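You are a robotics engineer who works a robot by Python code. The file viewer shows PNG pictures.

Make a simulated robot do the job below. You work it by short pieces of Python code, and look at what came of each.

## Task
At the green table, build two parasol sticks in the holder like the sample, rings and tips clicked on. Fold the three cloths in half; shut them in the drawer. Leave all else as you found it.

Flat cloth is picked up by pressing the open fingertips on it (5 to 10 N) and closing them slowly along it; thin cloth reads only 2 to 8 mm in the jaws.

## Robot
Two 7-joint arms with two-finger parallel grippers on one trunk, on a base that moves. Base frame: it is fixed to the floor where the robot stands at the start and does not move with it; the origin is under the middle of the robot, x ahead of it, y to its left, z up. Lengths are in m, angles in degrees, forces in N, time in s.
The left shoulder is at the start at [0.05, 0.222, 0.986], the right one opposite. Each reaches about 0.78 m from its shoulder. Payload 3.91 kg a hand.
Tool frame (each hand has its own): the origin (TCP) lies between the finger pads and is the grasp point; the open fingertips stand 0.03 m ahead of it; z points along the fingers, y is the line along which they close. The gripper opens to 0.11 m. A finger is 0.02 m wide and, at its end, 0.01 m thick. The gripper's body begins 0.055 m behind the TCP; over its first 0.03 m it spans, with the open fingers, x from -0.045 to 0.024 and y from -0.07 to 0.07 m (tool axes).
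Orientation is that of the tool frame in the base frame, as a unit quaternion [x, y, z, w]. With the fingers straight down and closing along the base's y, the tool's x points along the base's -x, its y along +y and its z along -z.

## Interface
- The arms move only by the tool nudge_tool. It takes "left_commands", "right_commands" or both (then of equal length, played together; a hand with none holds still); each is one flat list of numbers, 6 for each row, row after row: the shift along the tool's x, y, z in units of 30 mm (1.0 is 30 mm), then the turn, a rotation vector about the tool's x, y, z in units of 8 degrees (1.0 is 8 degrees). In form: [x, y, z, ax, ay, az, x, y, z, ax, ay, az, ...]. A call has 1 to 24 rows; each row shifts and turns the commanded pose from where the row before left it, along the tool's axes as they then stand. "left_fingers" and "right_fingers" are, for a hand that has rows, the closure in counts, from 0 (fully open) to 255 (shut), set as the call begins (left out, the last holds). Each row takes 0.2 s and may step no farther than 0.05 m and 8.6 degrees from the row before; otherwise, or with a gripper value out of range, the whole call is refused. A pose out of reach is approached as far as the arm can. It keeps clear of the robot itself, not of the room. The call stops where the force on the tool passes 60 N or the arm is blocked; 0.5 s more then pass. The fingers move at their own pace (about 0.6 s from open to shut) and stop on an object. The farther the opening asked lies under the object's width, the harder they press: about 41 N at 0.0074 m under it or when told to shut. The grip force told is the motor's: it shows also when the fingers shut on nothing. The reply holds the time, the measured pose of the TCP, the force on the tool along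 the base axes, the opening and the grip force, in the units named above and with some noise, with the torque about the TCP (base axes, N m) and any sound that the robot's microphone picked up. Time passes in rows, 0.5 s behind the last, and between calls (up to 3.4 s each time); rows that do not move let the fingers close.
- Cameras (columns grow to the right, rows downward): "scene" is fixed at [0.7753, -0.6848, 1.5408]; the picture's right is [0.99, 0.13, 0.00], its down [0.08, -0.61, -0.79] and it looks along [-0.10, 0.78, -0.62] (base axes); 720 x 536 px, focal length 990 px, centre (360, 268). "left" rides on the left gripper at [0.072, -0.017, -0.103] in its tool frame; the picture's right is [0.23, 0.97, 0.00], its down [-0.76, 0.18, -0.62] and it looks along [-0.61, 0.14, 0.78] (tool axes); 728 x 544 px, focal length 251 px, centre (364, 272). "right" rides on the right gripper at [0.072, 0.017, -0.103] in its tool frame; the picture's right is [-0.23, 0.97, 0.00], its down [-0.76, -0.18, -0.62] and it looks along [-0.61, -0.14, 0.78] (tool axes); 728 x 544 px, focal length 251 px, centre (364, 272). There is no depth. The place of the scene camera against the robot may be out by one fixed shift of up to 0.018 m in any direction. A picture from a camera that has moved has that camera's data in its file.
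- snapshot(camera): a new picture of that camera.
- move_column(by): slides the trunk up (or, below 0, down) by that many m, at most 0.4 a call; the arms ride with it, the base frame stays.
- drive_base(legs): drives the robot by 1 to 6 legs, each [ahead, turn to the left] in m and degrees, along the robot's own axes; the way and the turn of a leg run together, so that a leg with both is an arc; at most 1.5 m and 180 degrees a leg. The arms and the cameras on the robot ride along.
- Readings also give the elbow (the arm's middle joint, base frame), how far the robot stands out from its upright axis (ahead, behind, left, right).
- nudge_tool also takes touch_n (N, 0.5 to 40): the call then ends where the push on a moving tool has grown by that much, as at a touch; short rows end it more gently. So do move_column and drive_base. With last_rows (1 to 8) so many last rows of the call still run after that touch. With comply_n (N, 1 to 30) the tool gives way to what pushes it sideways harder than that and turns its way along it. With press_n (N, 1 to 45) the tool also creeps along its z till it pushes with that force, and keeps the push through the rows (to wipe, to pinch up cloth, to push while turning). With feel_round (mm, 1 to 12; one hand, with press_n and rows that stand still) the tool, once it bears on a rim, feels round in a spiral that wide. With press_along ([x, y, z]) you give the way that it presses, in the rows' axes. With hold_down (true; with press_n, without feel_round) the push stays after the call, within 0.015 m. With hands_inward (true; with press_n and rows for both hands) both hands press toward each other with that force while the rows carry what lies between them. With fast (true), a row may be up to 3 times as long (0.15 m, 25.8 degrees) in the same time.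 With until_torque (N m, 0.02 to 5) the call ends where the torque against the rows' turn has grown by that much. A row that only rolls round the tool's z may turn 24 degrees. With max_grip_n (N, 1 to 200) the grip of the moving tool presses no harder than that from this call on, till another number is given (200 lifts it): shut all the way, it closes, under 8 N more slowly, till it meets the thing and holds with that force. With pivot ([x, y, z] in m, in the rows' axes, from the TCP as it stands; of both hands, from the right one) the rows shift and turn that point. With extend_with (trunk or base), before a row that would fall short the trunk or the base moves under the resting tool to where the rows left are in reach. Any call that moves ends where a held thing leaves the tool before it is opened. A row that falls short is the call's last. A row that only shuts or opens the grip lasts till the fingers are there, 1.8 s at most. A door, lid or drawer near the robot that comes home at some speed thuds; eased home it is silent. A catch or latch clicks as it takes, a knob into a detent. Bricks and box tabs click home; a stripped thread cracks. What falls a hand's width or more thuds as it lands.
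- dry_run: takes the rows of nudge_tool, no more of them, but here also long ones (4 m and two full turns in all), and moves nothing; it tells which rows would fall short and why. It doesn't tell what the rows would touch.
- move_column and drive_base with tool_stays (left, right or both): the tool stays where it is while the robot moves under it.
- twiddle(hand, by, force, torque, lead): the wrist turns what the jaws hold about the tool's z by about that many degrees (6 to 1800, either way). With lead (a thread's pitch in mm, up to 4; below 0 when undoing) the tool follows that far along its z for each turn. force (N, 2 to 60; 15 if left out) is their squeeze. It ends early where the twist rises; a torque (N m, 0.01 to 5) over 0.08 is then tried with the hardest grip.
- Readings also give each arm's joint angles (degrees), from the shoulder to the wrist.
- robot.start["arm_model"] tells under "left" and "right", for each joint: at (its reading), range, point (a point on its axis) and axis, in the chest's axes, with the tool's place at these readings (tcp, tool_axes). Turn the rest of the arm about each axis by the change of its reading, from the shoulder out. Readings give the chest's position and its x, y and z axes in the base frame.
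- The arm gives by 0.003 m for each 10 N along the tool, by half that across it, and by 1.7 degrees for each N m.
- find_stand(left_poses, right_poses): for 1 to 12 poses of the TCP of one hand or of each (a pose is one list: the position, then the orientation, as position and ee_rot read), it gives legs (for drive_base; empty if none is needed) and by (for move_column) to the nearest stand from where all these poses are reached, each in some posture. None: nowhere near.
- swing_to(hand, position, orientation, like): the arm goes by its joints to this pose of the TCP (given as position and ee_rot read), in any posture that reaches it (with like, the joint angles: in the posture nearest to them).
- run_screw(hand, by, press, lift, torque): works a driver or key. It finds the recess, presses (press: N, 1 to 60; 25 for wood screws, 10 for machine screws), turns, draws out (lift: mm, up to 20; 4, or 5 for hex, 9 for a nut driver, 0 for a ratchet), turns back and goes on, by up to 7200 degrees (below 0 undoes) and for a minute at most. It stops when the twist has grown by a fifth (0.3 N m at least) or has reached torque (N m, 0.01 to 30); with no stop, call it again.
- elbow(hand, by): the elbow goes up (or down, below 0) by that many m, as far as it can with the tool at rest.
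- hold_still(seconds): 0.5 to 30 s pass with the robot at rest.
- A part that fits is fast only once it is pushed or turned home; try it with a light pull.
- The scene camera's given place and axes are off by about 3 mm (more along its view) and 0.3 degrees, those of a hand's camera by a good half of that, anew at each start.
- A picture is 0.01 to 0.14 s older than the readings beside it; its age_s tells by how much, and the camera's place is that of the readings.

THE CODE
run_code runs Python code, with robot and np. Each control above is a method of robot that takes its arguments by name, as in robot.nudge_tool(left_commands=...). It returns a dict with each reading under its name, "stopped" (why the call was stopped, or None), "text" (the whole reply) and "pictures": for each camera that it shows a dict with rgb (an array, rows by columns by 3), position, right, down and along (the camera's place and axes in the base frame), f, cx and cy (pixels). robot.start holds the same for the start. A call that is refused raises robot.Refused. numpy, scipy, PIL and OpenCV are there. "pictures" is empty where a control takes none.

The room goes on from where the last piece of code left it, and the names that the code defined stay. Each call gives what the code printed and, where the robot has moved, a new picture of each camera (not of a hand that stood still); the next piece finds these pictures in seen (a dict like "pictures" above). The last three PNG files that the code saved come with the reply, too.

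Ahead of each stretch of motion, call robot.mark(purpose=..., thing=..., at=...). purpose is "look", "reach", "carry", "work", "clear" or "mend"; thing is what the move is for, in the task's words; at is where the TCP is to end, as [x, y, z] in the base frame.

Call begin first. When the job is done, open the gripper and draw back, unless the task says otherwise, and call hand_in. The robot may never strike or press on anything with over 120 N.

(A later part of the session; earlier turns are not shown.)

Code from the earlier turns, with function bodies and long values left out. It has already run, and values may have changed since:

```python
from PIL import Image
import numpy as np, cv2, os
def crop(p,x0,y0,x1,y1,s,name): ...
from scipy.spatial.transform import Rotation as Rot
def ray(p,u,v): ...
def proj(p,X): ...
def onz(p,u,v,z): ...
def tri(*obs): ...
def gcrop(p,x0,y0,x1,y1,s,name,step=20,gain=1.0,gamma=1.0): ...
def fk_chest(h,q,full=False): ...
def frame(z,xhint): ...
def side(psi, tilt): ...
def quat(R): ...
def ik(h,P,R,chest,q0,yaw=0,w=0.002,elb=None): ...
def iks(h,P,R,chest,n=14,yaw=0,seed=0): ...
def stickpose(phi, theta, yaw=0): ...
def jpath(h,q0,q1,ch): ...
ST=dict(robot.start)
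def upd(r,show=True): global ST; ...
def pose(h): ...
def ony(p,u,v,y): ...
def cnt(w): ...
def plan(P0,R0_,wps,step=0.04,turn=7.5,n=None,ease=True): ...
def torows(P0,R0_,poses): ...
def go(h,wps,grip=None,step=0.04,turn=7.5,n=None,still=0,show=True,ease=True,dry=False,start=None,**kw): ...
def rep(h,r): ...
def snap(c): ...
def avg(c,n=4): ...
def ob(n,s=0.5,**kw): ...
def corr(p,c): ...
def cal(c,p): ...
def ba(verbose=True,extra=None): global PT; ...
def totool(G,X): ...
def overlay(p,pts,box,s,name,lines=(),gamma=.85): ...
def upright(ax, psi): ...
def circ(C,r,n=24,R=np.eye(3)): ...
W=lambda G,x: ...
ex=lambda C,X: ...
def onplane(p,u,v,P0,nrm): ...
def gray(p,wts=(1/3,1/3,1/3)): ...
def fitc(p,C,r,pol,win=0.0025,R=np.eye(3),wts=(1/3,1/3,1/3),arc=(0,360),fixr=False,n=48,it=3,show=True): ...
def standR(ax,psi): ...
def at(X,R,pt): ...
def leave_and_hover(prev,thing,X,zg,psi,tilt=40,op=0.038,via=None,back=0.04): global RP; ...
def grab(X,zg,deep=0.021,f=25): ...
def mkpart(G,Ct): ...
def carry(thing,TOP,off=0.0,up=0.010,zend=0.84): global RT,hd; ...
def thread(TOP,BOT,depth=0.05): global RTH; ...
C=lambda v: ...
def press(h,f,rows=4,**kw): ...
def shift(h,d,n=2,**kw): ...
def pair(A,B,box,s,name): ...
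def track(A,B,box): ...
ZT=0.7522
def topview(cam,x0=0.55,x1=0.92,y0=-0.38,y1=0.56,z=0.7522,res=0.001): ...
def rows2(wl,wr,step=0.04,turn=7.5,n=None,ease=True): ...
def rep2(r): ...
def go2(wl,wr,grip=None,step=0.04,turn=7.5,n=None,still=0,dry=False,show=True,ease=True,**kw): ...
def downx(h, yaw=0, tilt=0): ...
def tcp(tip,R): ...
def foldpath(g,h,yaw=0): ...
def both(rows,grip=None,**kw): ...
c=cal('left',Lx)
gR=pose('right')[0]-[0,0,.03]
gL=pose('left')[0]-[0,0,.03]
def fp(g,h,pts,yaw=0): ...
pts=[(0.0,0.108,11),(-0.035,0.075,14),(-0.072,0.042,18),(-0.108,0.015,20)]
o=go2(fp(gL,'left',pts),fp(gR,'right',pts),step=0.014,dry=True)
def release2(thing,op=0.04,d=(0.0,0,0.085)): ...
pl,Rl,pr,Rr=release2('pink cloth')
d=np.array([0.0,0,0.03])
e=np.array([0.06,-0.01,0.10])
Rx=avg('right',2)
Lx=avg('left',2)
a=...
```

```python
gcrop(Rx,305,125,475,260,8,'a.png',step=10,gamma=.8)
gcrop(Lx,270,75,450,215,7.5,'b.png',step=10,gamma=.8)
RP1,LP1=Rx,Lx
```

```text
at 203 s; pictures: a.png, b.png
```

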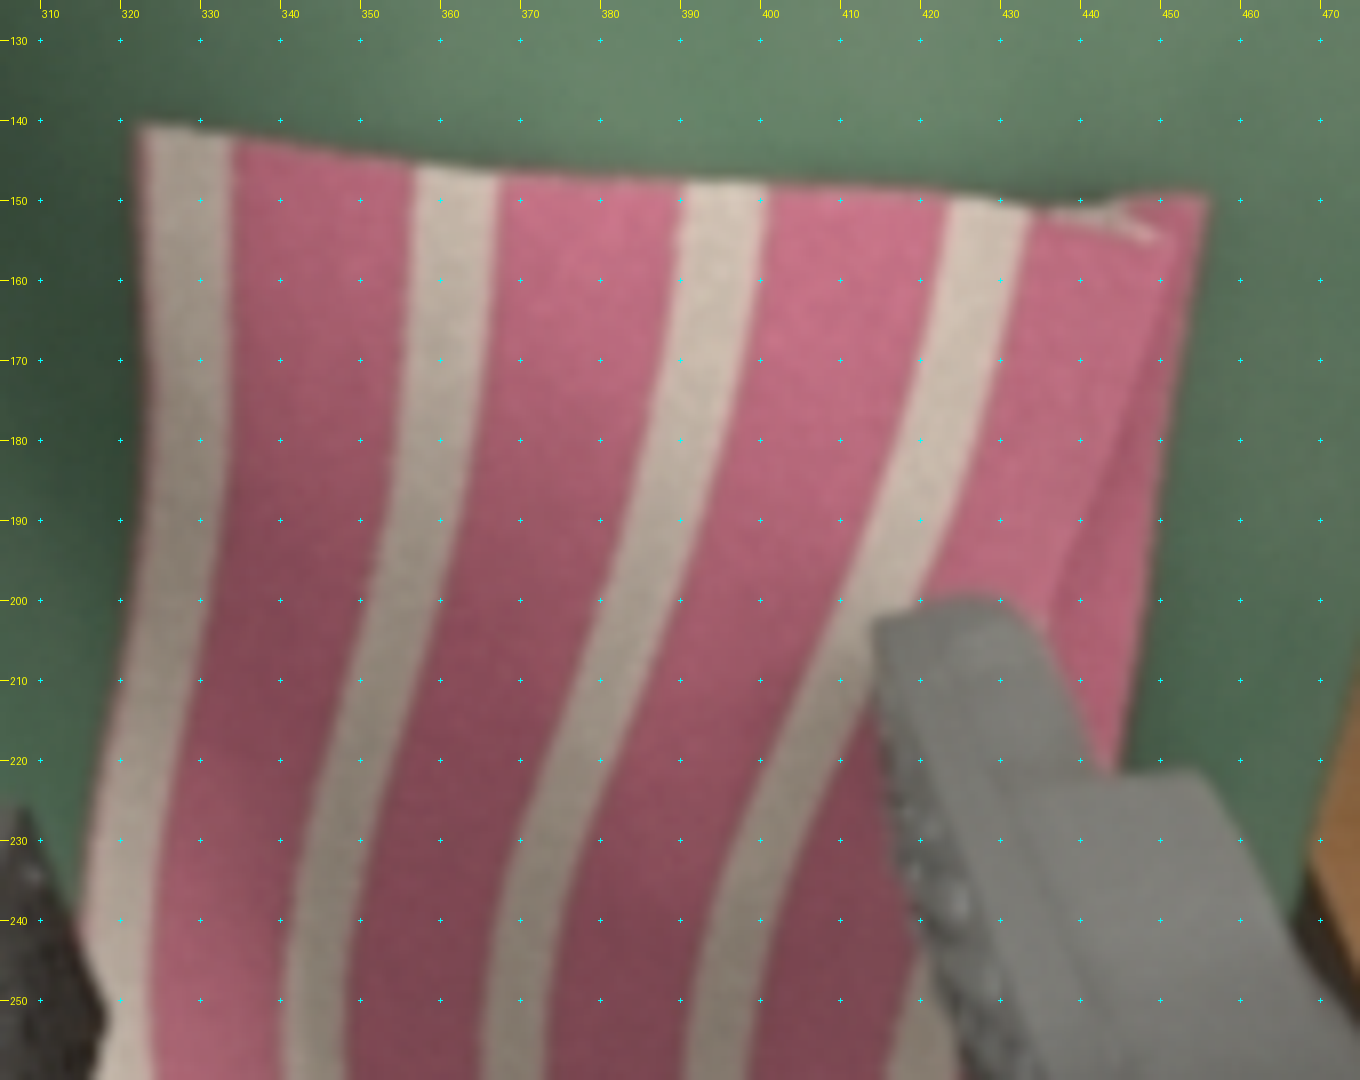

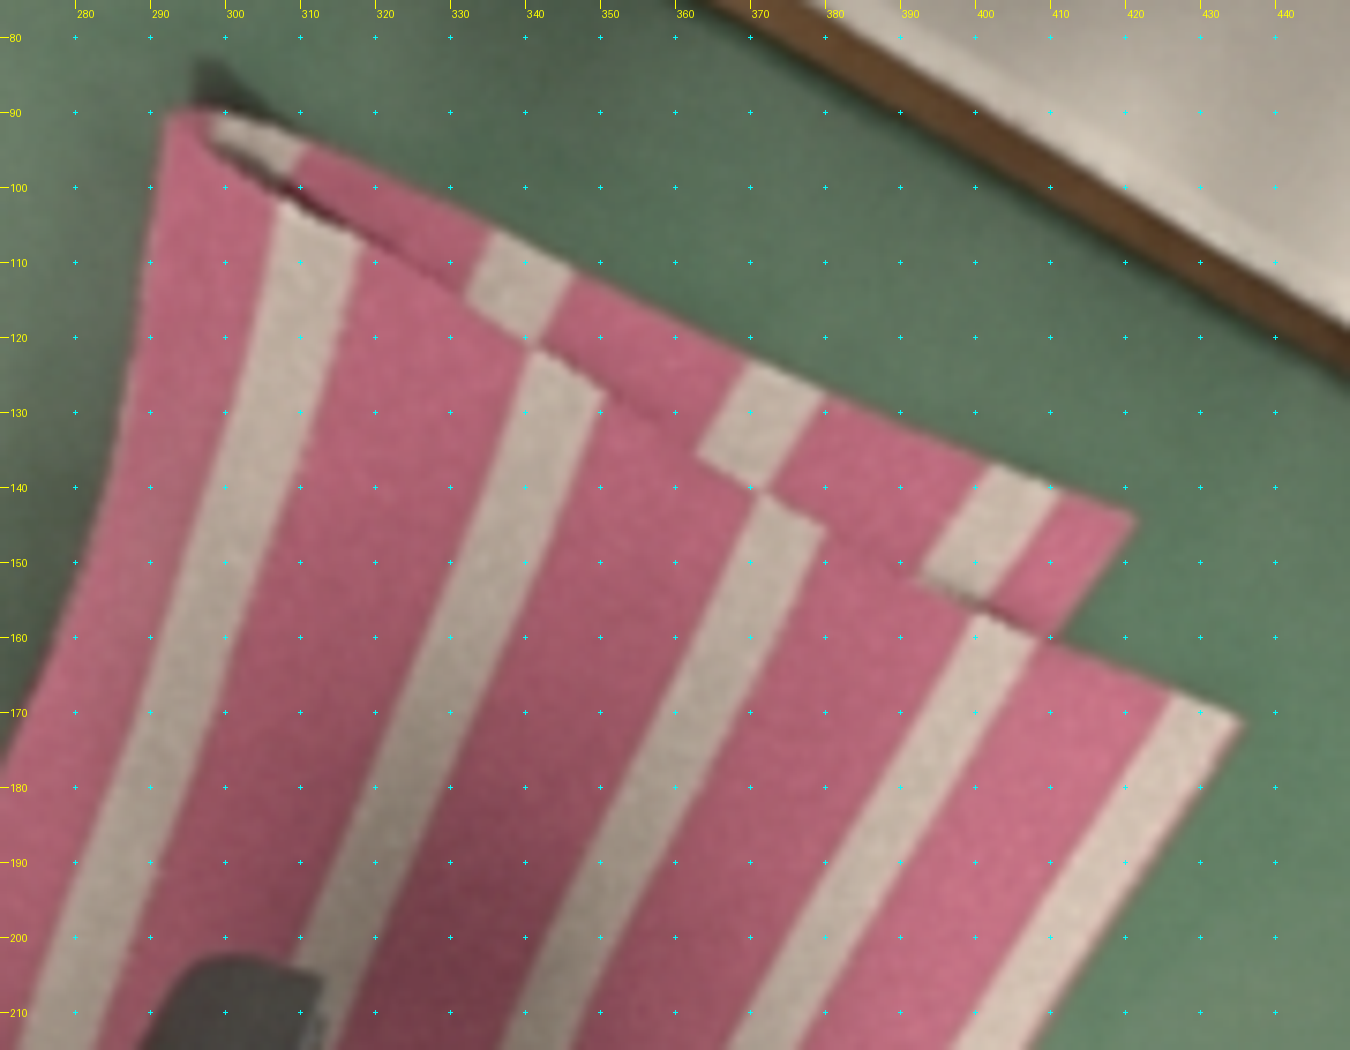

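```python
YAW=-4.7
gR=np.array([0.7205,-0.013,ZT]);gL=np.array([0.737,0.190,ZT])
robot.mark(purpose='reach',thing='yellow cloth',at=list(tcp(gR,downx('right'))))
r=upd(robot.drive_base(legs=[[-0.125,-25]]),False);rep2(r)
def hover2(gL,gR,yaw,op=0.055,mid=None,h=0.008):
    RL,RR=downx('left',yaw),downx('right',yaw)
    wl=[(tcp(gL+[0,0,.05],RL),RL),(tcp(gL+[0,0,h],RL),RL)];wr=[(tcp(gR+[0,0,.05],RR),RR),(tcp(gR+[0,0,h],RR),RR)]
    o=go2(wl+fp(gL,'left',FOLD,yaw),wr+fp(gR,'right',FOLD,yaw),dry=True,n=24)
    if 'every row' in o['text']:return go2(wl,wr,grip=cnt(op),max_grip_n=200)
FOLD=[(0.012,0.132,10),(0.0,0.108,11),(-0.035,0.075,14),(-0.072,0.042,18),(-0.108,0.015,20)]
r=hover2(gL,gR,YAW)
Sx=avg('scene',2);topview(cal('scene',Sx),y0=-0.12,res=0.0005).save('a.png')
```

```text
time: 205.5
left_position: [0.7244, 0.2902, 0.895]
left_ft_force: [0.3, 2.0, -0.6]
left_width: 0.0601
left_gripper_force: 0.0
left_joint angles: [-40.0, 120.4, 33.3, 110.7, 106.3, -68.1, -62.9]
left_elbow: [0.491, 0.466, 1.165]
right_position: [0.6348, 0.1153, 0.8951]
right_ft_force: [1.9, 0.9, 2.2]
right_width: 0.0597
right_gripper_force: 0.0
right_joint angles: [88.6, -11.2, -82.8, 85.3, 82.9, -98.8, 15.2]
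right_elbow: [0.601, -0.166, 1.048]
robot x, y, heading: [0.2806, 0.0141, -5.6]
chest position: [0.2788, 0.0122, 1.0528]
24 rows every row is in reach
time: 207.4
left_position: [0.7371, 0.19, 0.7899]
left_ft_force: [-0.4, 2.2, 2.1]
left_width: 0.055
left_gripper_force: 0.1
left_joint angles: [-62.5, 143.8, 36.7, 103.2, 107.7, -51.7, -38.7]
left_elbow: [0.593, 0.371, 1.153]
right_position: [0.7207, -0.013, 0.7901]
right_ft_force: [0.9, 1.6, 1.9]
right_width: 0.0546
right_gripper_force: 0.1
right_joint angles: [77.9, 9.3, -88.1, 82.7, 78.0, -88.4, -17.8]
right_elbow: [0.592, -0.271, 0.992]
robot x, y, heading: [0.2803, 0.0141, -5.6]
chest position: [0.2785, 0.0121, 1.0534]
at 207 s; pictures: scene, right, left, a.png
```

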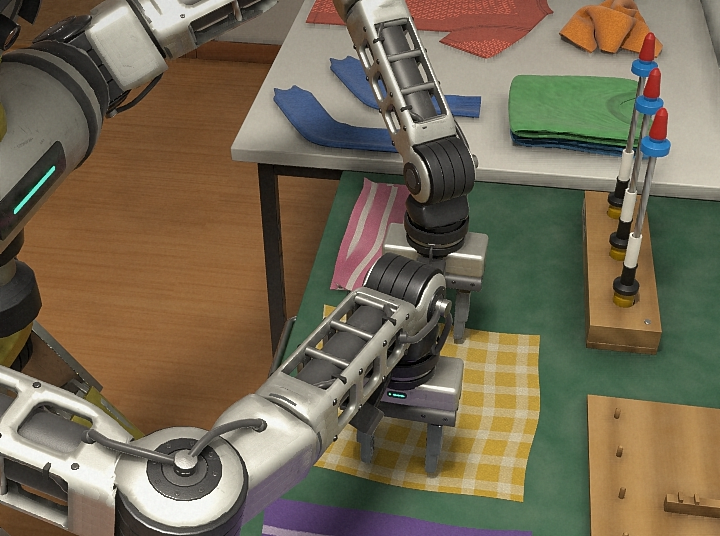

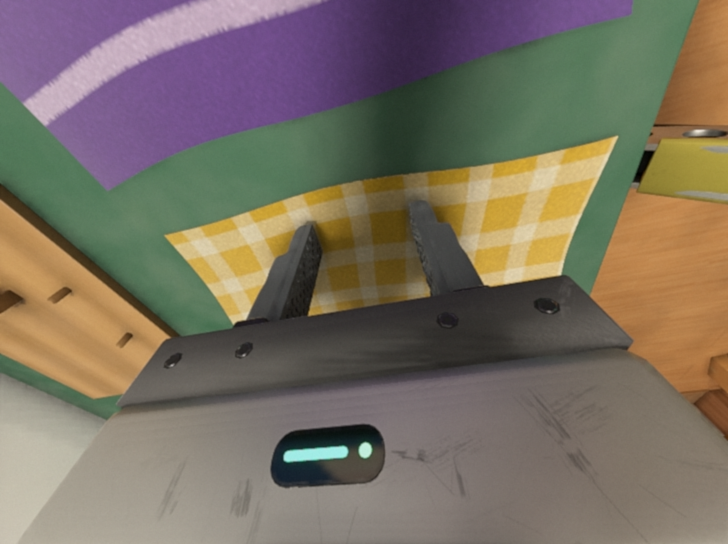

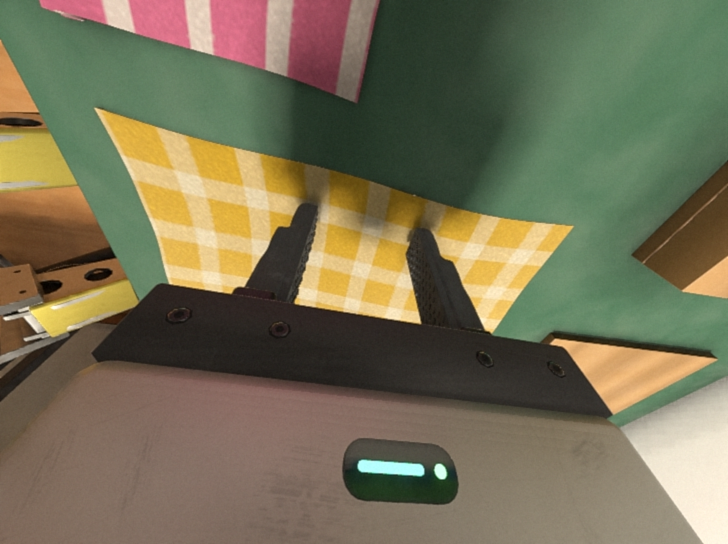

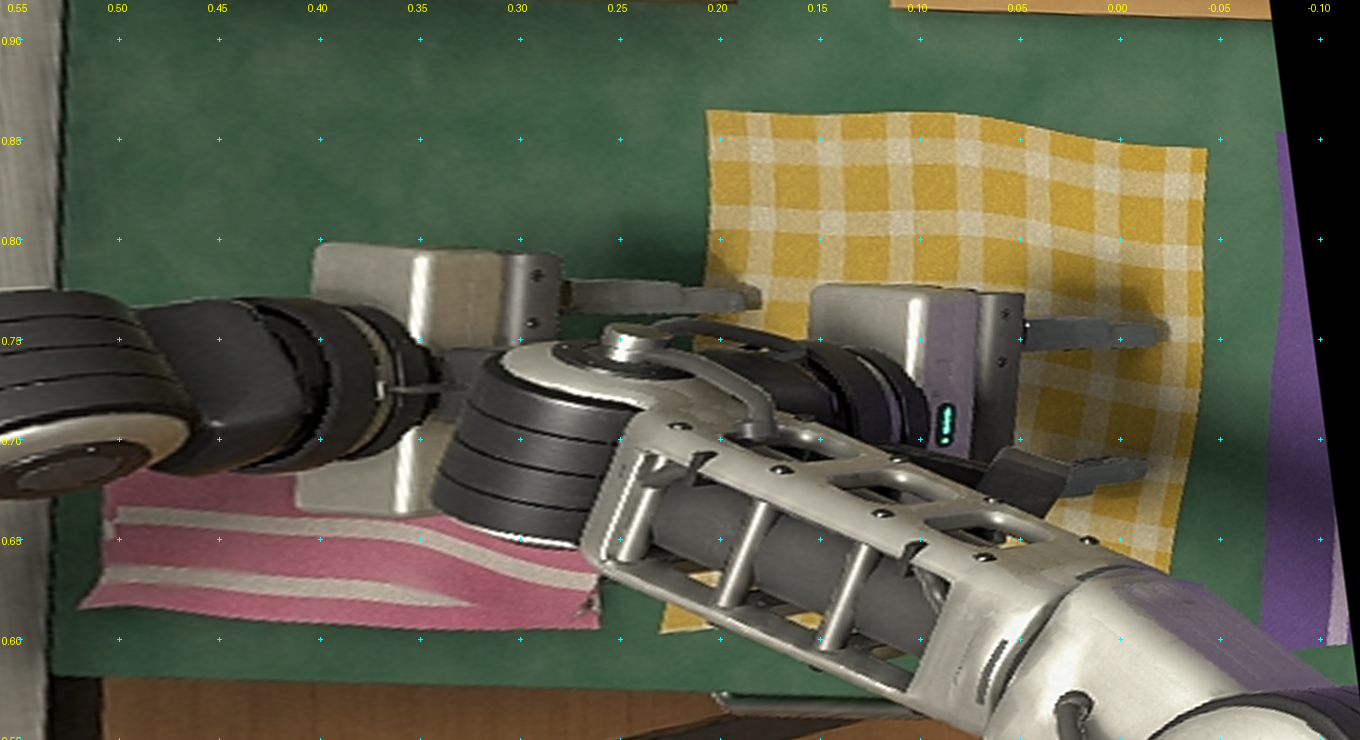

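```python
def pinch2(thing,z=0.7803,f=8):
    (pl,Rl),(pr,Rr)=pose('left'),pose('right')
    robot.mark(purpose='work',thing=thing,at=[pr[0],pr[1],z])
    go2([([pl[0],pl[1],z],None)],[([pr[0],pr[1],z],None)],n=2,show=False)
    r=both(2,press_n=f)
    if min(ST['left_ft_force'][2],ST['right_ft_force'][2])<4.5:r=both(2,press_n=f)
    if min(ST['left_ft_force'][2],ST['right_ft_force'][2])>=4.5:
        return both(2,grip=255,press_n=f,max_grip_n=7.5)
r=pinch2('yellow cloth')
Rx=avg('right',1);Lx=avg('left',1)
gcrop(Rx,150,110,620,300,3,'a.png');gcrop(Lx,100,80,600,300,3,'b.png')
```

```text
time: 208.8
left_position: [0.7369, 0.1897, 0.7809]
left_ft_force: [-0.8, 1.2, 8.6]
left_mean force: [-0.19, 0.85, 5.17]
left_width: 0.055
left_gripper_force: 0.1
left_joint angles: [-63.8, 144.3, 36.4, 102.7, 106.9, -50.6, -38.2]
left_elbow: [0.596, 0.368, 1.149]
right_position: [0.7202, -0.013, 0.7813]
right_ft_force: [1.3, -0.6, 6.2]
right_mean force: [0.98, -0.53, 6.22]
right_width: 0.0546
right_gripper_force: 0.1
right_joint angles: [77.0, 9.2, -88.5, 82.2, 77.2, -87.5, -18.0]
right_elbow: [0.591, -0.271, 0.987]
robot x, y, heading: [0.2803, 0.0141, -5.6]
chest position: [0.2779, 0.012, 1.0535]
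time: 213.4
left_position: [0.7369, 0.189, 0.781]
left_ft_force: [-1.2, 1.4, 8.7]
left_mean force: [-1.2, 1.63, 8.69]
left_width: 0.0027
left_gripper_force: 20.9
left_joint angles: [-63.8, 144.4, 36.4, 102.7, 106.7, -50.5, -38.1]
left_elbow: [0.596, 0.368, 1.149]
right_position: [0.7209, -0.0125, 0.7813]
right_ft_force: [1.9, -1.0, 7.6]
right_mean force: [1.78, -1.2, 8.24]
right_width: 0.002
right_gripper_force: 13.6
right_joint angles: [76.9, 9.1, -88.3, 81.9, 77.1, -87.6, -18.2]
right_elbow: [0.5911, -0.27, 0.986]
robot x, y, heading: [0.2803, 0.0141, -5.6]
chest position: [0.2778, 0.0119, 1.0534]
at 213 s; pictures: scene, right, left, a.png, b.png
```

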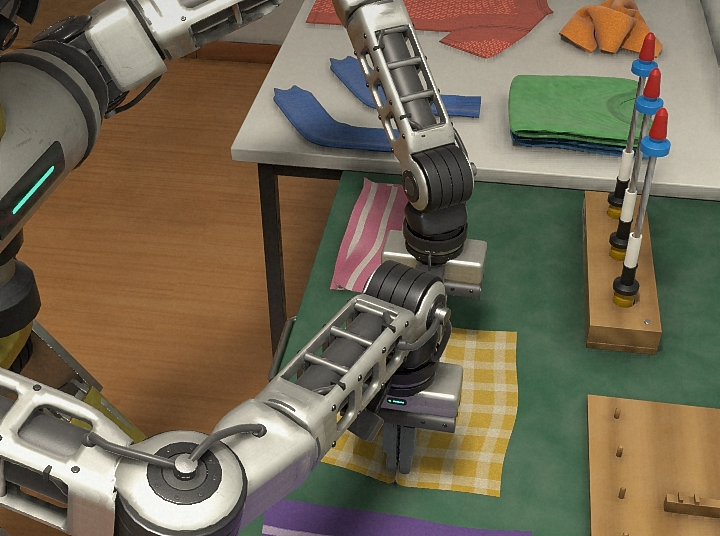

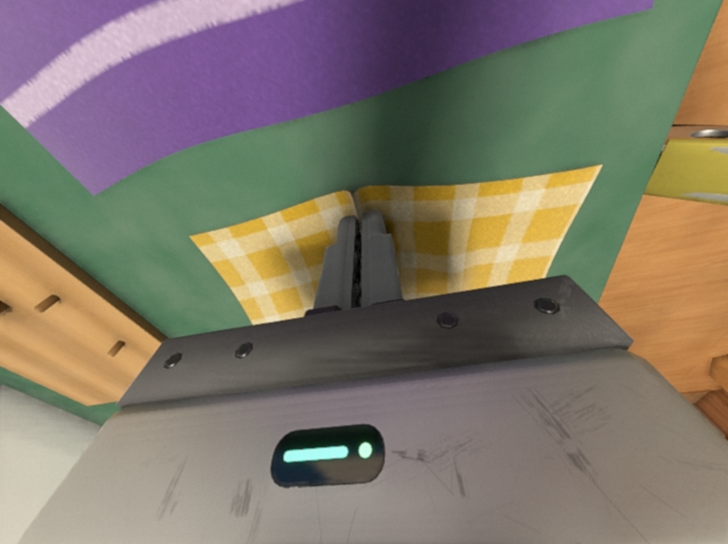

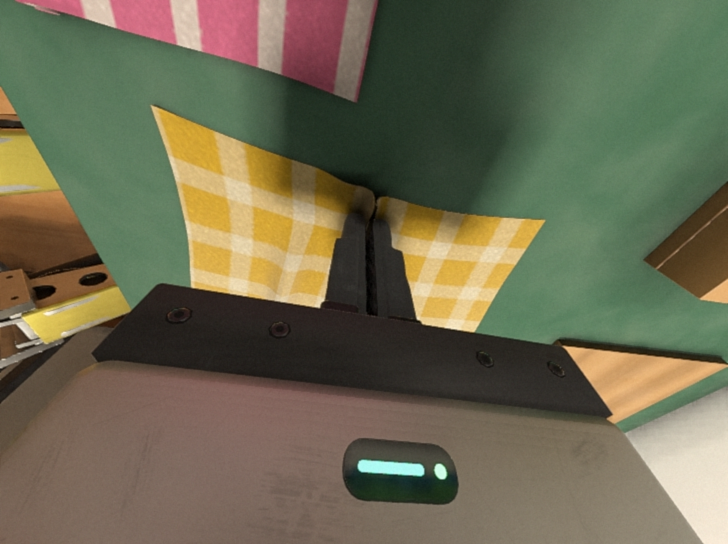

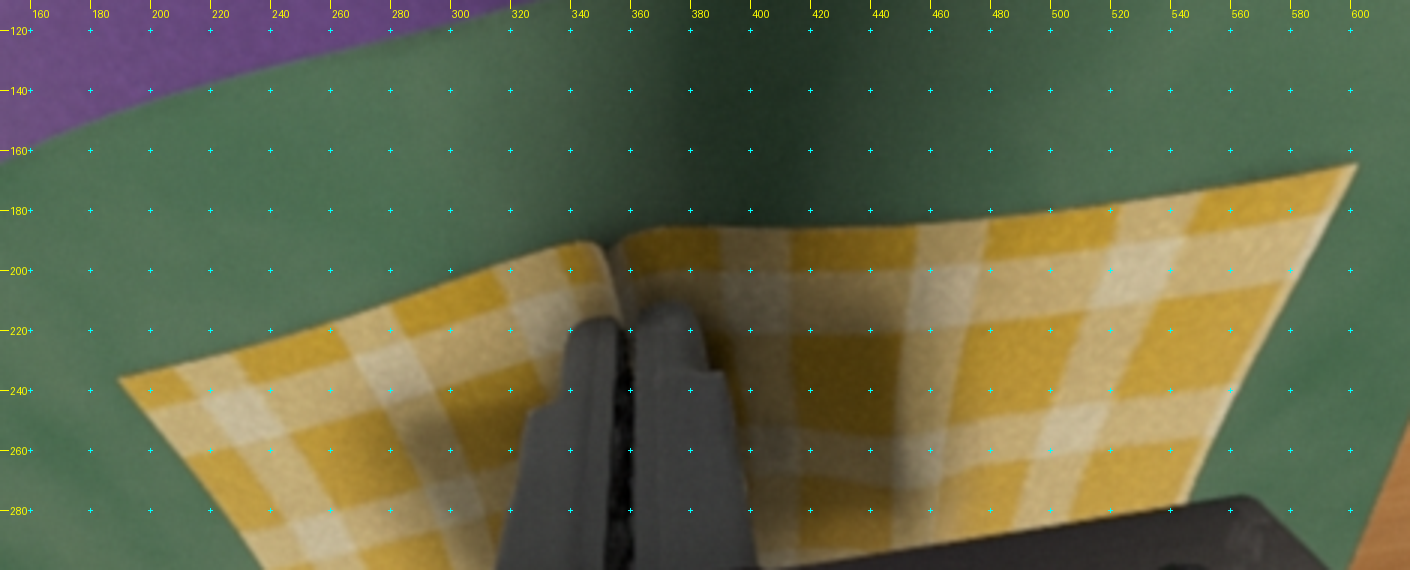

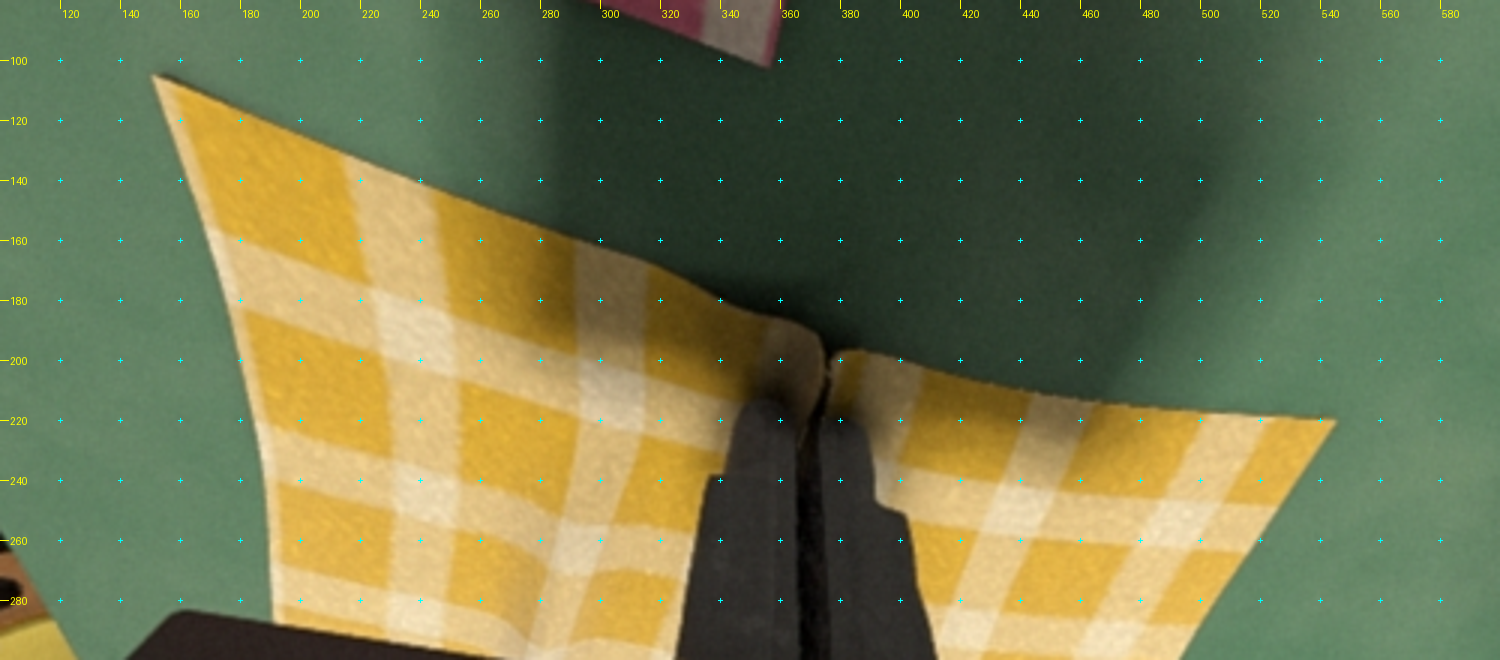

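```python
def flaps(h,p,near,far,yaw):
    c=cal(h,p);f=np.array([np.cos(np.radians(yaw)),np.sin(np.radians(yaw)),0]);l=np.array([-f[1],f[0],0]);g=pose(h)[0]
    for n,uv in(('near',near),('far',far)):
        d=onz(c,*uv,ZT)-g;print(h,n,round(d@f,4),round(d@l,4))
flaps('right',Rx,(603,164),(189,236),YAW);flaps('left',Lx,(151,104),(546,220),YAW)
```

```text
right near -0.1247 -0.0087
right far 0.1046 -0.0189
left near -0.1025 0.0397
left far 0.1011 0.0303
at 213 s; pictures: none, as the robot has not moved
```

```python
def fold2(thing,yaw,FOLD=FOLD):
    gR=pose('right')[0].copy();gL=pose('left')[0].copy();gR[2]=gL[2]=ZT
    robot.mark(purpose='work',thing=thing,at=list(fp(gR,'right',FOLD,yaw)[-1][0]))
    up=[(0.0,0.03,0),FOLD[0]]
    r=go2(fp(gL,'left',up,yaw),fp(gR,'right',up,yaw),grip=255,max_grip_n=20,step=0.018,still=1)
    global HR,HL;HR=avg('right',1);HL=avg('left',1)
    if min(ST['left_width'],ST['right_width'])<0.001 or r['stopped']:print('LOST');return None
    return go2(fp(gL,'left',FOLD[1:],yaw),fp(gR,'right',FOLD[1:],yaw),step=0.014)
FOLD=[(0.022,0.14,10),(0.012,0.113,11),(-0.025,0.078,14),(-0.063,0.043,18),(-0.098,0.015,20)]
r=fold2('yellow cloth',YAW,FOLD)
pair(HL,HR,(280,90,450,320),4,'a.png')
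```

```text
time: 215.6
left_position: [0.7536, 0.1884, 0.9181]
left_ft_force: [-1.1, 0.0, 0.3]
left_width: 0.0027
left_gripper_force: 20.2
left_joint angles: [-45.7, 138.4, 42.1, 108.0, 109.4, -61.9, -38.3]
left_elbow: [0.545, 0.397, 1.204]
right_position: [0.7376, -0.0145, 0.9187]
right_ft_force: [1.3, 1.3, 1.2]
right_width: 0.002
right_gripper_force: 21.2
right_joint angles: [90.7, 9.9, -81.0, 87.5, 80.6, -96.9, -14.7]
right_elbow: [0.598, -0.276, 1.06]
robot x, y, heading: [0.2803, 0.0141, -5.6]
chest position: [0.2786, 0.0122, 1.0531]
time: 219.8
left_position: [0.6298, 0.1974, 0.7947]
left_ft_force: [0.6, 0.8, 0.0]
left_width: 0.0027
left_gripper_force: 20.5
left_joint angles: [-54.6, 131.9, 27.8, 141.8, 52.0, -53.0, 12.0]
left_elbow: [0.549, 0.425, 1.157]
right_position: [0.6124, -0.0036, 0.7953]
right_ft_force: [1.0, 3.2, 1.5]
right_width: 0.002
right_gripper_force: 21.1
right_joint angles: [78.6, 11.7, -96.8, 118.7, 56.8, -93.2, 16.9]
right_elbow: [0.589, -0.284, 0.991]
robot x, y, heading: [0.2803, 0.0141, -5.6]
chest position: [0.2785, 0.0121, 1.0519]
at 220 s; pictures: scene, right, left, a.png
```

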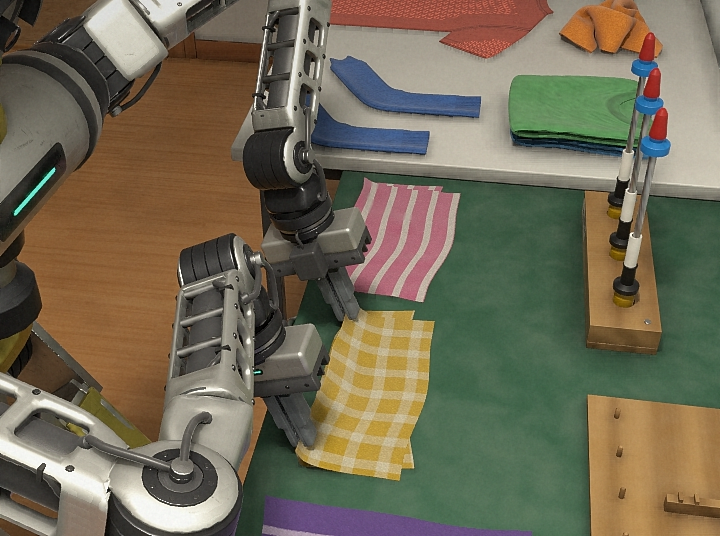

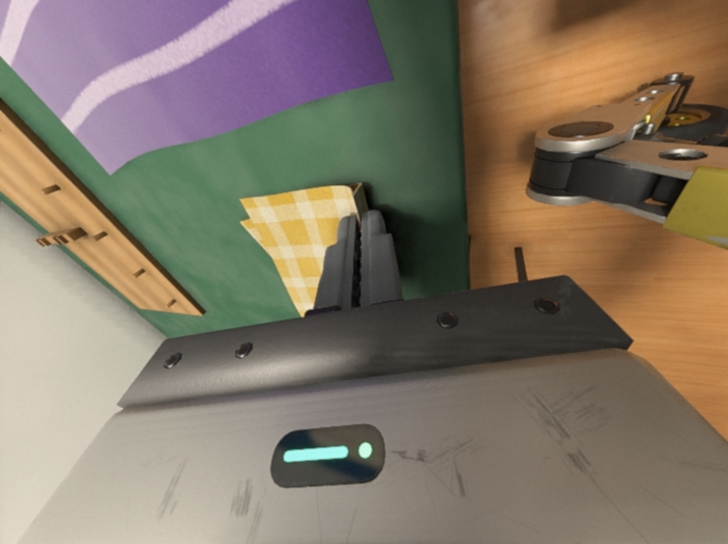

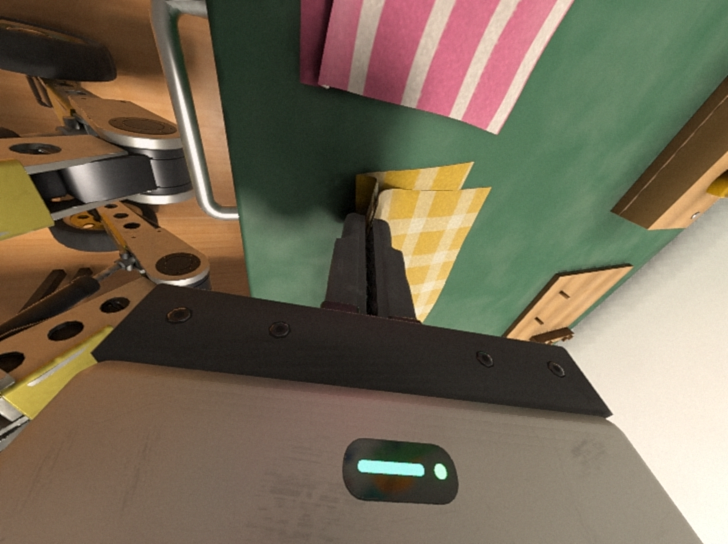

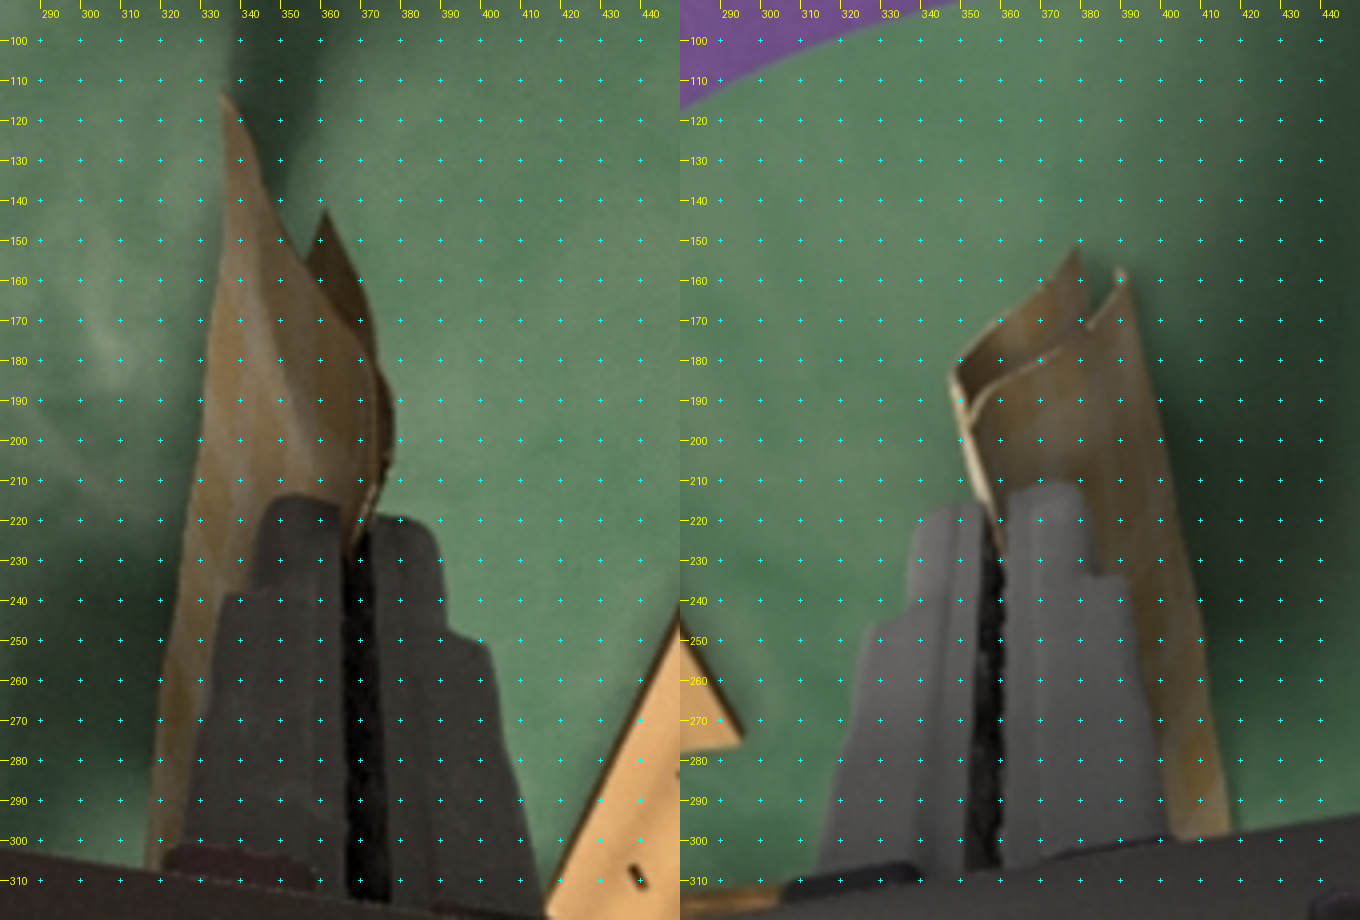

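```python
def tipof(h):G=pose(h);return W(G,[0,0,0.03])
tl,tr=tipof('left'),tipof('right')
RL=downx('left',YAW,13);RR=downx('right',YAW,20)
wl=[(tcp(tl+[-0.022,0.004,0.0],RL),RL)];wr=[(tcp(tr+[-0.006,0.003,0.0],RR),RR)]
o=go2(wl,wr,n=3,dry=True)
if 'every row' in o['text']:r=go2(wl,wr,n=3)
topview(cal('scene',avg('scene',2)),y0=-0.12,x1=0.8,res=0.0005).save('a.png')
```

```text
3 rows every row is in reach
time: 220.6
left_position: [0.6114, 0.2013, 0.7958]
left_ft_force: [0.1, 0.1, -0.3]
left_width: 0.0027
left_gripper_force: 21.0
left_joint angles: [-51.2, 132.5, 26.1, 141.7, 63.2, -50.2, 5.3]
left_elbow: [0.544, 0.423, 1.168]
right_position: [0.6065, -0.0011, 0.7952]
right_ft_force: [3.3, 1.2, 1.7]
right_width: 0.002
right_gripper_force: 21.0
right_joint angles: [78.6, 10.8, -97.0, 119.1, 56.7, -94.1, 17.6]
right_elbow: [0.59, -0.279, 0.991]
robot x, y, heading: [0.2803, 0.0141, -5.6]
chest position: [0.2785, 0.012, 1.0519]
at 221 s; pictures: scene, right, left, a.png
```

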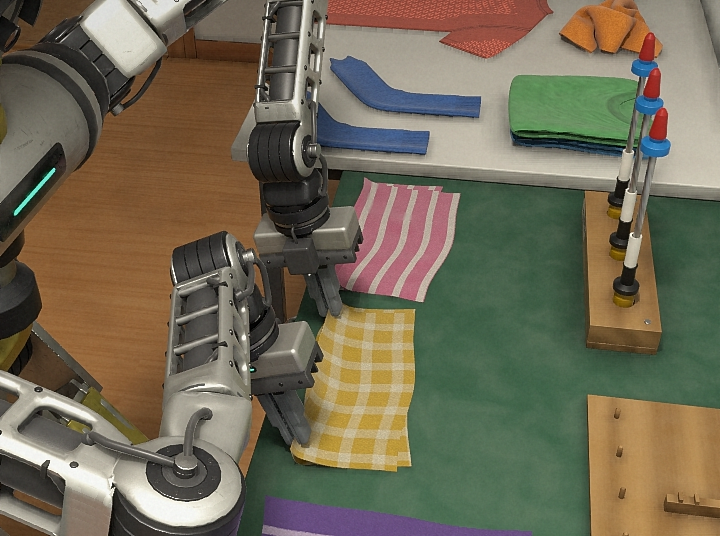

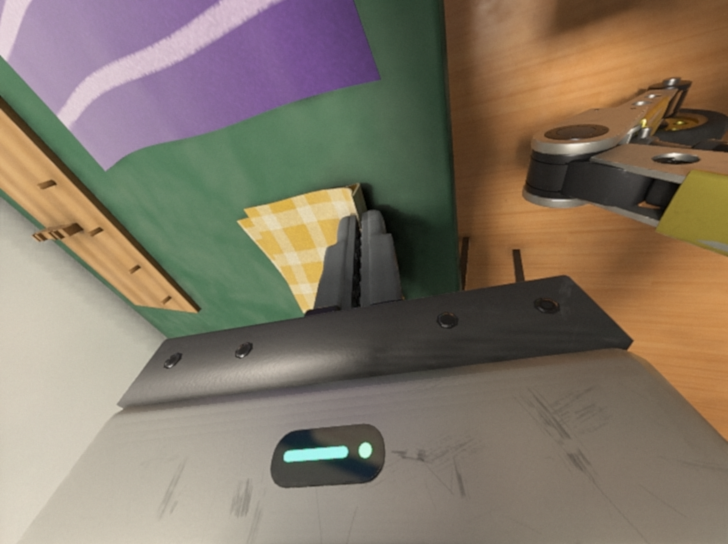

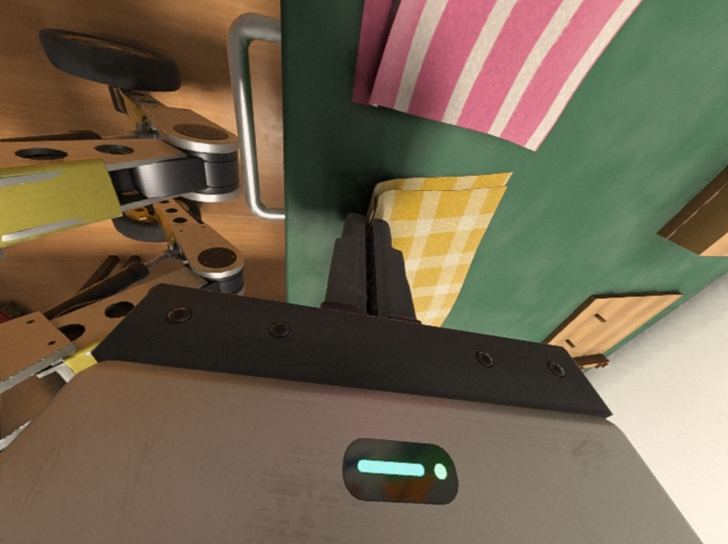

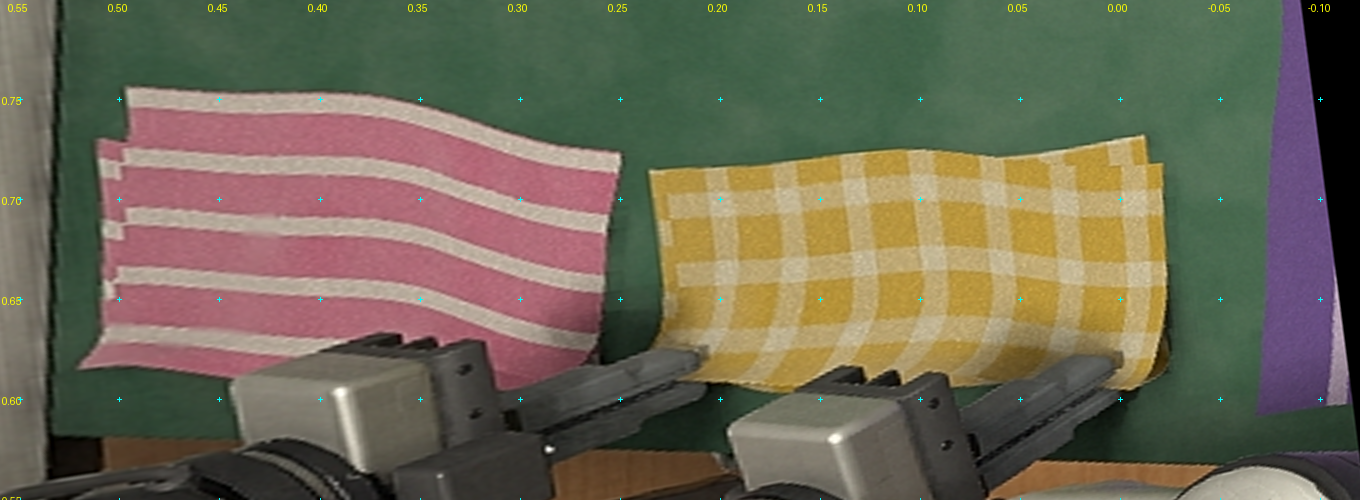

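```python
pl,Rl,pr,Rr=release2('yellow cloth')
YAW=-1.0
gR=np.array([0.721,-0.297,ZT]);gL=np.array([0.7235,-0.099,ZT])
robot.mark(purpose='reach',thing='purple cloth',at=list(tcp(gR,downx('right'))))
RL,RR=downx('left',YAW),downx('right',YAW);d=np.array([0,0,0.035])
wl=[(pl+d-Rl[:,2]*.01,None),(pl+[0.05,-0.10,0.075],None),(tcp(gL+[0,0,.05],RL),RL)]
wr=[(pr+d-Rr[:,2]*.01,None),(pr+[0.05,-0.10,0.075],None),(tcp(gR+[0,0,.05],RR),RR)]
FOLD=[(0.03,0.14,10),(0.02,0.113,11),(-0.02,0.08,14),(-0.06,0.046,17),(-0.092,0.02,18),(-0.108,0.015,18)]
o=go2(wl+[(tcp(gL,RL),RL)]+fp(gL,'left',FOLD,YAW),wr+[(tcp(gR,RR),RR)]+fp(gR,'right',FOLD,YAW),dry=True,n=24)
if 'every row' in o['text']:
    r=go2(wl,wr,grip=cnt(0.055))
    Rx=avg('right',2);Lx=avg('left',2)
    a=np.hstack([np.array(topview(cal('left',Lx),y1=0.05,res=0.0006)),np.array(topview(cal('right',Rx),y1=0.05,res=0.0006))]);Image.fromarray(a).save('a.png')
    topview(cal('scene',avg('scene',2)),y0=-0.12,x1=0.8,res=0.0005).save('b.png')
```

```text
24 rows left hand would fall short: row 7, 8, 9, 10, 11, 12, 13, 22, 23, 24 (row 7: joint 1, 2 at its end (1 is at the shoulder); short by 0.027 m and 1.0 degrees; no clear posture reaches the last pose from here; it does with the base -0.1 m ahead and 0.0 to the left; it does with the tool turned by [0.0, 30.0, 0.0] degrees about the base axes; with extend_with the robot looks for a place from which the rows are in reach)
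at 221 s; pictures: scene, right, left
```

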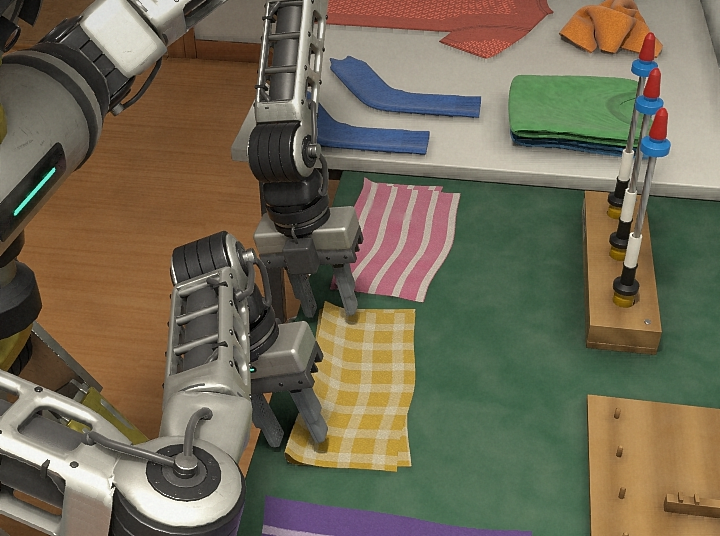

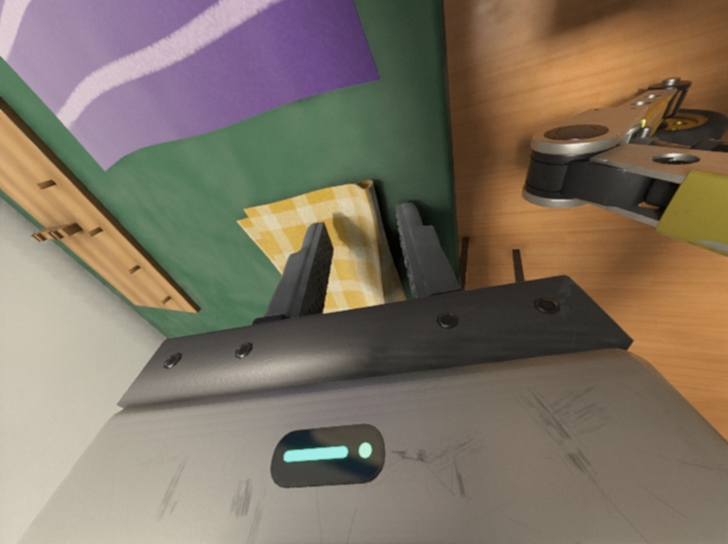

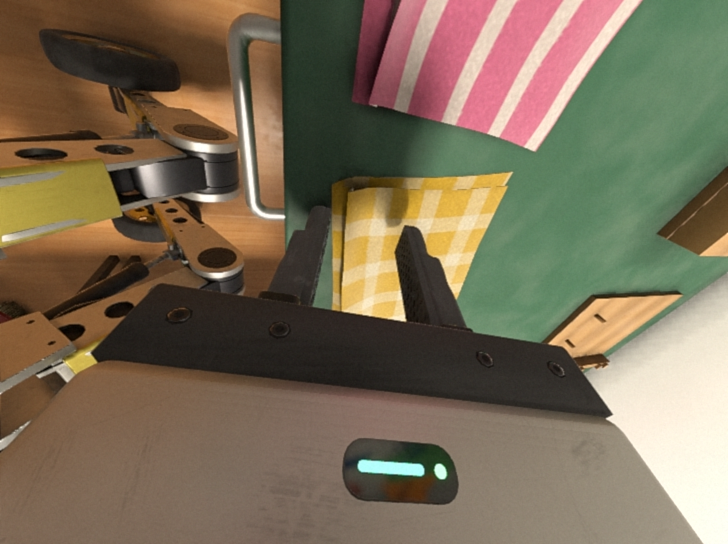

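```python
chn=np.array([0.2195,0.023,1.052]);yw=-15.6
seqL=[(tcp(gL+[0,0,.07],RL),RL),(tcp(gL,RL),RL)]+fp(gL,'left',FOLD,YAW)
seqR=[(tcp(gR+[0,0,.07],RR),RR),(tcp(gR,RR),RR)]+fp(gR,'right',FOLD,YAW)
for h,sq,q in(('left',seqL,[85,10,-85,65,75,-90,-20]),('right',seqR,ST['right_joint angles'])):
    for i,(p_,R_) in enumerate(sq):
        o=ik(h,p_,R_,chn,q,yaw=yw);q=o[0];print(h,q.round(0),round(o[1],4),o[3].round(2))
        if h=='left' and i==0:qL=q.copy()
Cz=Rot.from_euler('z',yw,degrees=True).as_matrix()
q0=ik('left',[0.66,0.19,0.89],downx('left',-4,5),np.array(ST['chest position']),ST['left_joint angles'],yaw=-5.6)[0];print(q0.round(0))
for s in np.linspace(0,1,9):
    p,A,pts,_=fk_chest('left',q0*(1-s)+qL*s,True);print((Cz@p+chn).round(2),(Cz@A[:,2]).round(2),(Cz@pts[3]+chn).round(2))
```

```text
left [ 84.   9. -82.  67.  82. -94. -18.] 0.0 [0.62 0.17 1.02]
left [ 78.   8. -85.  64.  78. -87. -19.] 0.0 [0.61 0.17 0.99]
left [ 92.   9. -81.  68.  79. -96. -18.] 0.0 [0.62 0.17 1.06]
left [ 89.  10. -83.  73.  76. -94. -14.] 0.0 [0.62 0.18 1.05]
left [ 86.  13. -86.  86.  72. -92.  -3.] 0.0 [0.62 0.19 1.03]
left [ 82.  13. -89.  96.  65. -92.   7.] 0.0 [0.62 0.19 1.01]
left [ 79.  12. -92. 101.  61. -92.  14.] 0.0 [0.62 0.19 1.  ]
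left [ 78.  11. -93. 103.  61. -93.  17.] 0.0 [0.62 0.18 0.99]
right [ 84.  25. -80.  62.  82. -94. -68.] 0.0 [ 0.45 -0.38  1.03]
right [ 77.  24. -82.  60.  79. -87. -69.] 0.0 [ 0.44 -0.38  0.99]
right [ 90.  26. -77.  65.  80. -92. -67.] 0.0 [ 0.44 -0.39  1.05]
right [ 86.  29. -78.  71.  79. -89. -64.] 0.0 [ 0.43 -0.4   1.04]
right [ 81.  39. -78.  88.  75. -84. -56.] 0.0 [ 0.4  -0.43  1.02]
right [ 76.  47. -80. 102.  70. -79. -50.] 0.0 [ 0.36 -0.46  1.  ]
right [ 72.  52. -81. 109.  65. -75. -46.] 0.0 [ 0.33 -0.47  0.99]
right [ 71.  54. -82. 113.  64. -75. -44.] 0.0 [ 0.32 -0.47  0.99]
[-44. 130.  43. 127. 103. -65. -25.]
[0.63 0.13 0.89] [ 0.08 -0.02 -1.  ] [0.53 0.39 1.19]
[0.69 0.23 0.91] [ 0.18 -0.05 -0.98] [0.48 0.46 1.16]
[0.71 0.3  0.9 ] [ 0.19 -0.13 -0.97] [0.44 0.5  1.1 ]
[0.71 0.32 0.85] [ 0.14 -0.28 -0.95] [0.43 0.5  1.03]
[0.72 0.27 0.8 ] [ 0.04 -0.43 -0.9 ] [0.45 0.48 0.96]
[0.73 0.17 0.77] [-0.1  -0.5  -0.86] [0.51 0.42 0.91]
[0.74 0.06 0.77] [-0.21 -0.44 -0.87] [0.56 0.34 0.91]
[ 0.73 -0.03  0.8 ] [-0.21 -0.25 -0.95] [0.61 0.25 0.95]
[ 0.72 -0.1   0.85] [ 0.  0. -1.] [0.62 0.17 1.02]
at 221 s; pictures: none, as the robot has not moved
```

```python
pl,Rl=pose('left');pr,Rr=pose('right')
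R10_=downx('right',YAW+10);Rl2=downx('left',-4,5)
r=go2([(pl+d-Rl[:,2]*.01,None),([0.66,0.20,0.93],Rl2)],[(pr+d-Rr[:,2]*.01,None),(pr+[0.08,-0.07,0.075],None),([0.828,-0.216,0.86],R10_)],grip=cnt(0.055),show=False)
r=upd(robot.drive_base(legs=[[-0.06,-10]]),False)
pt=tcp(gL+[0,0,.12],RL)
qL=ik('left',pt,RL,np.array(ST['chest position']),qL,yaw=ST['robot x, y, heading'][2])[0];print(qL.round(0))
try:
    r=upd(robot.swing_to(hand='left',position=[float(v) for v in pt],orientation=quat(RL),like=[float(v) for v in qL]),False)
except robot.Refused as e:print('refused',e)
rep2(r)
Rx=avg('right',2);Lx=avg('left',2)
a=np.hstack([np.array(topview(cal('left',Lx),y1=0.05,res=0.0006)),np.array(topview(cal('right',Rx),y1=0.05,res=0.0006))]);Image.fromarray(a).save('a.png')
topview(cal('scene',avg('scene',2)),y0=-0.12,x1=0.8,res=0.0005).save('b.png')
```

```text
[ 89.   9. -80.  67.  85. -99. -18.]
time: 230.2
left_position: [0.7229, -0.0994, 0.902]
left_ft_force: [-0.1, 1.2, 0.3]
left_width: 0.0546
left_gripper_force: 0.0
left_joint angles: [88.6, 8.7, -79.5, 66.7, 84.6, -99.0, -18.0]
left_elbow: [0.622, 0.167, 1.049]
right_position: [0.7209, -0.2969, 0.8588]
right_ft_force: [-0.3, 1.1, 0.3]
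right_width: 0.055
right_gripper_force: 0.1
right_joint angles: [86.8, 25.1, -84.6, 62.5, 85.7, -92.2, -67.5]
right_elbow: [0.446, -0.384, 1.039]
robot x, y, heading: [0.2167, 0.0244, -15.7]
chest position: [0.2201, 0.0227, 1.0525]
at 230 s; pictures: scene, right, left, a.png, b.png
```

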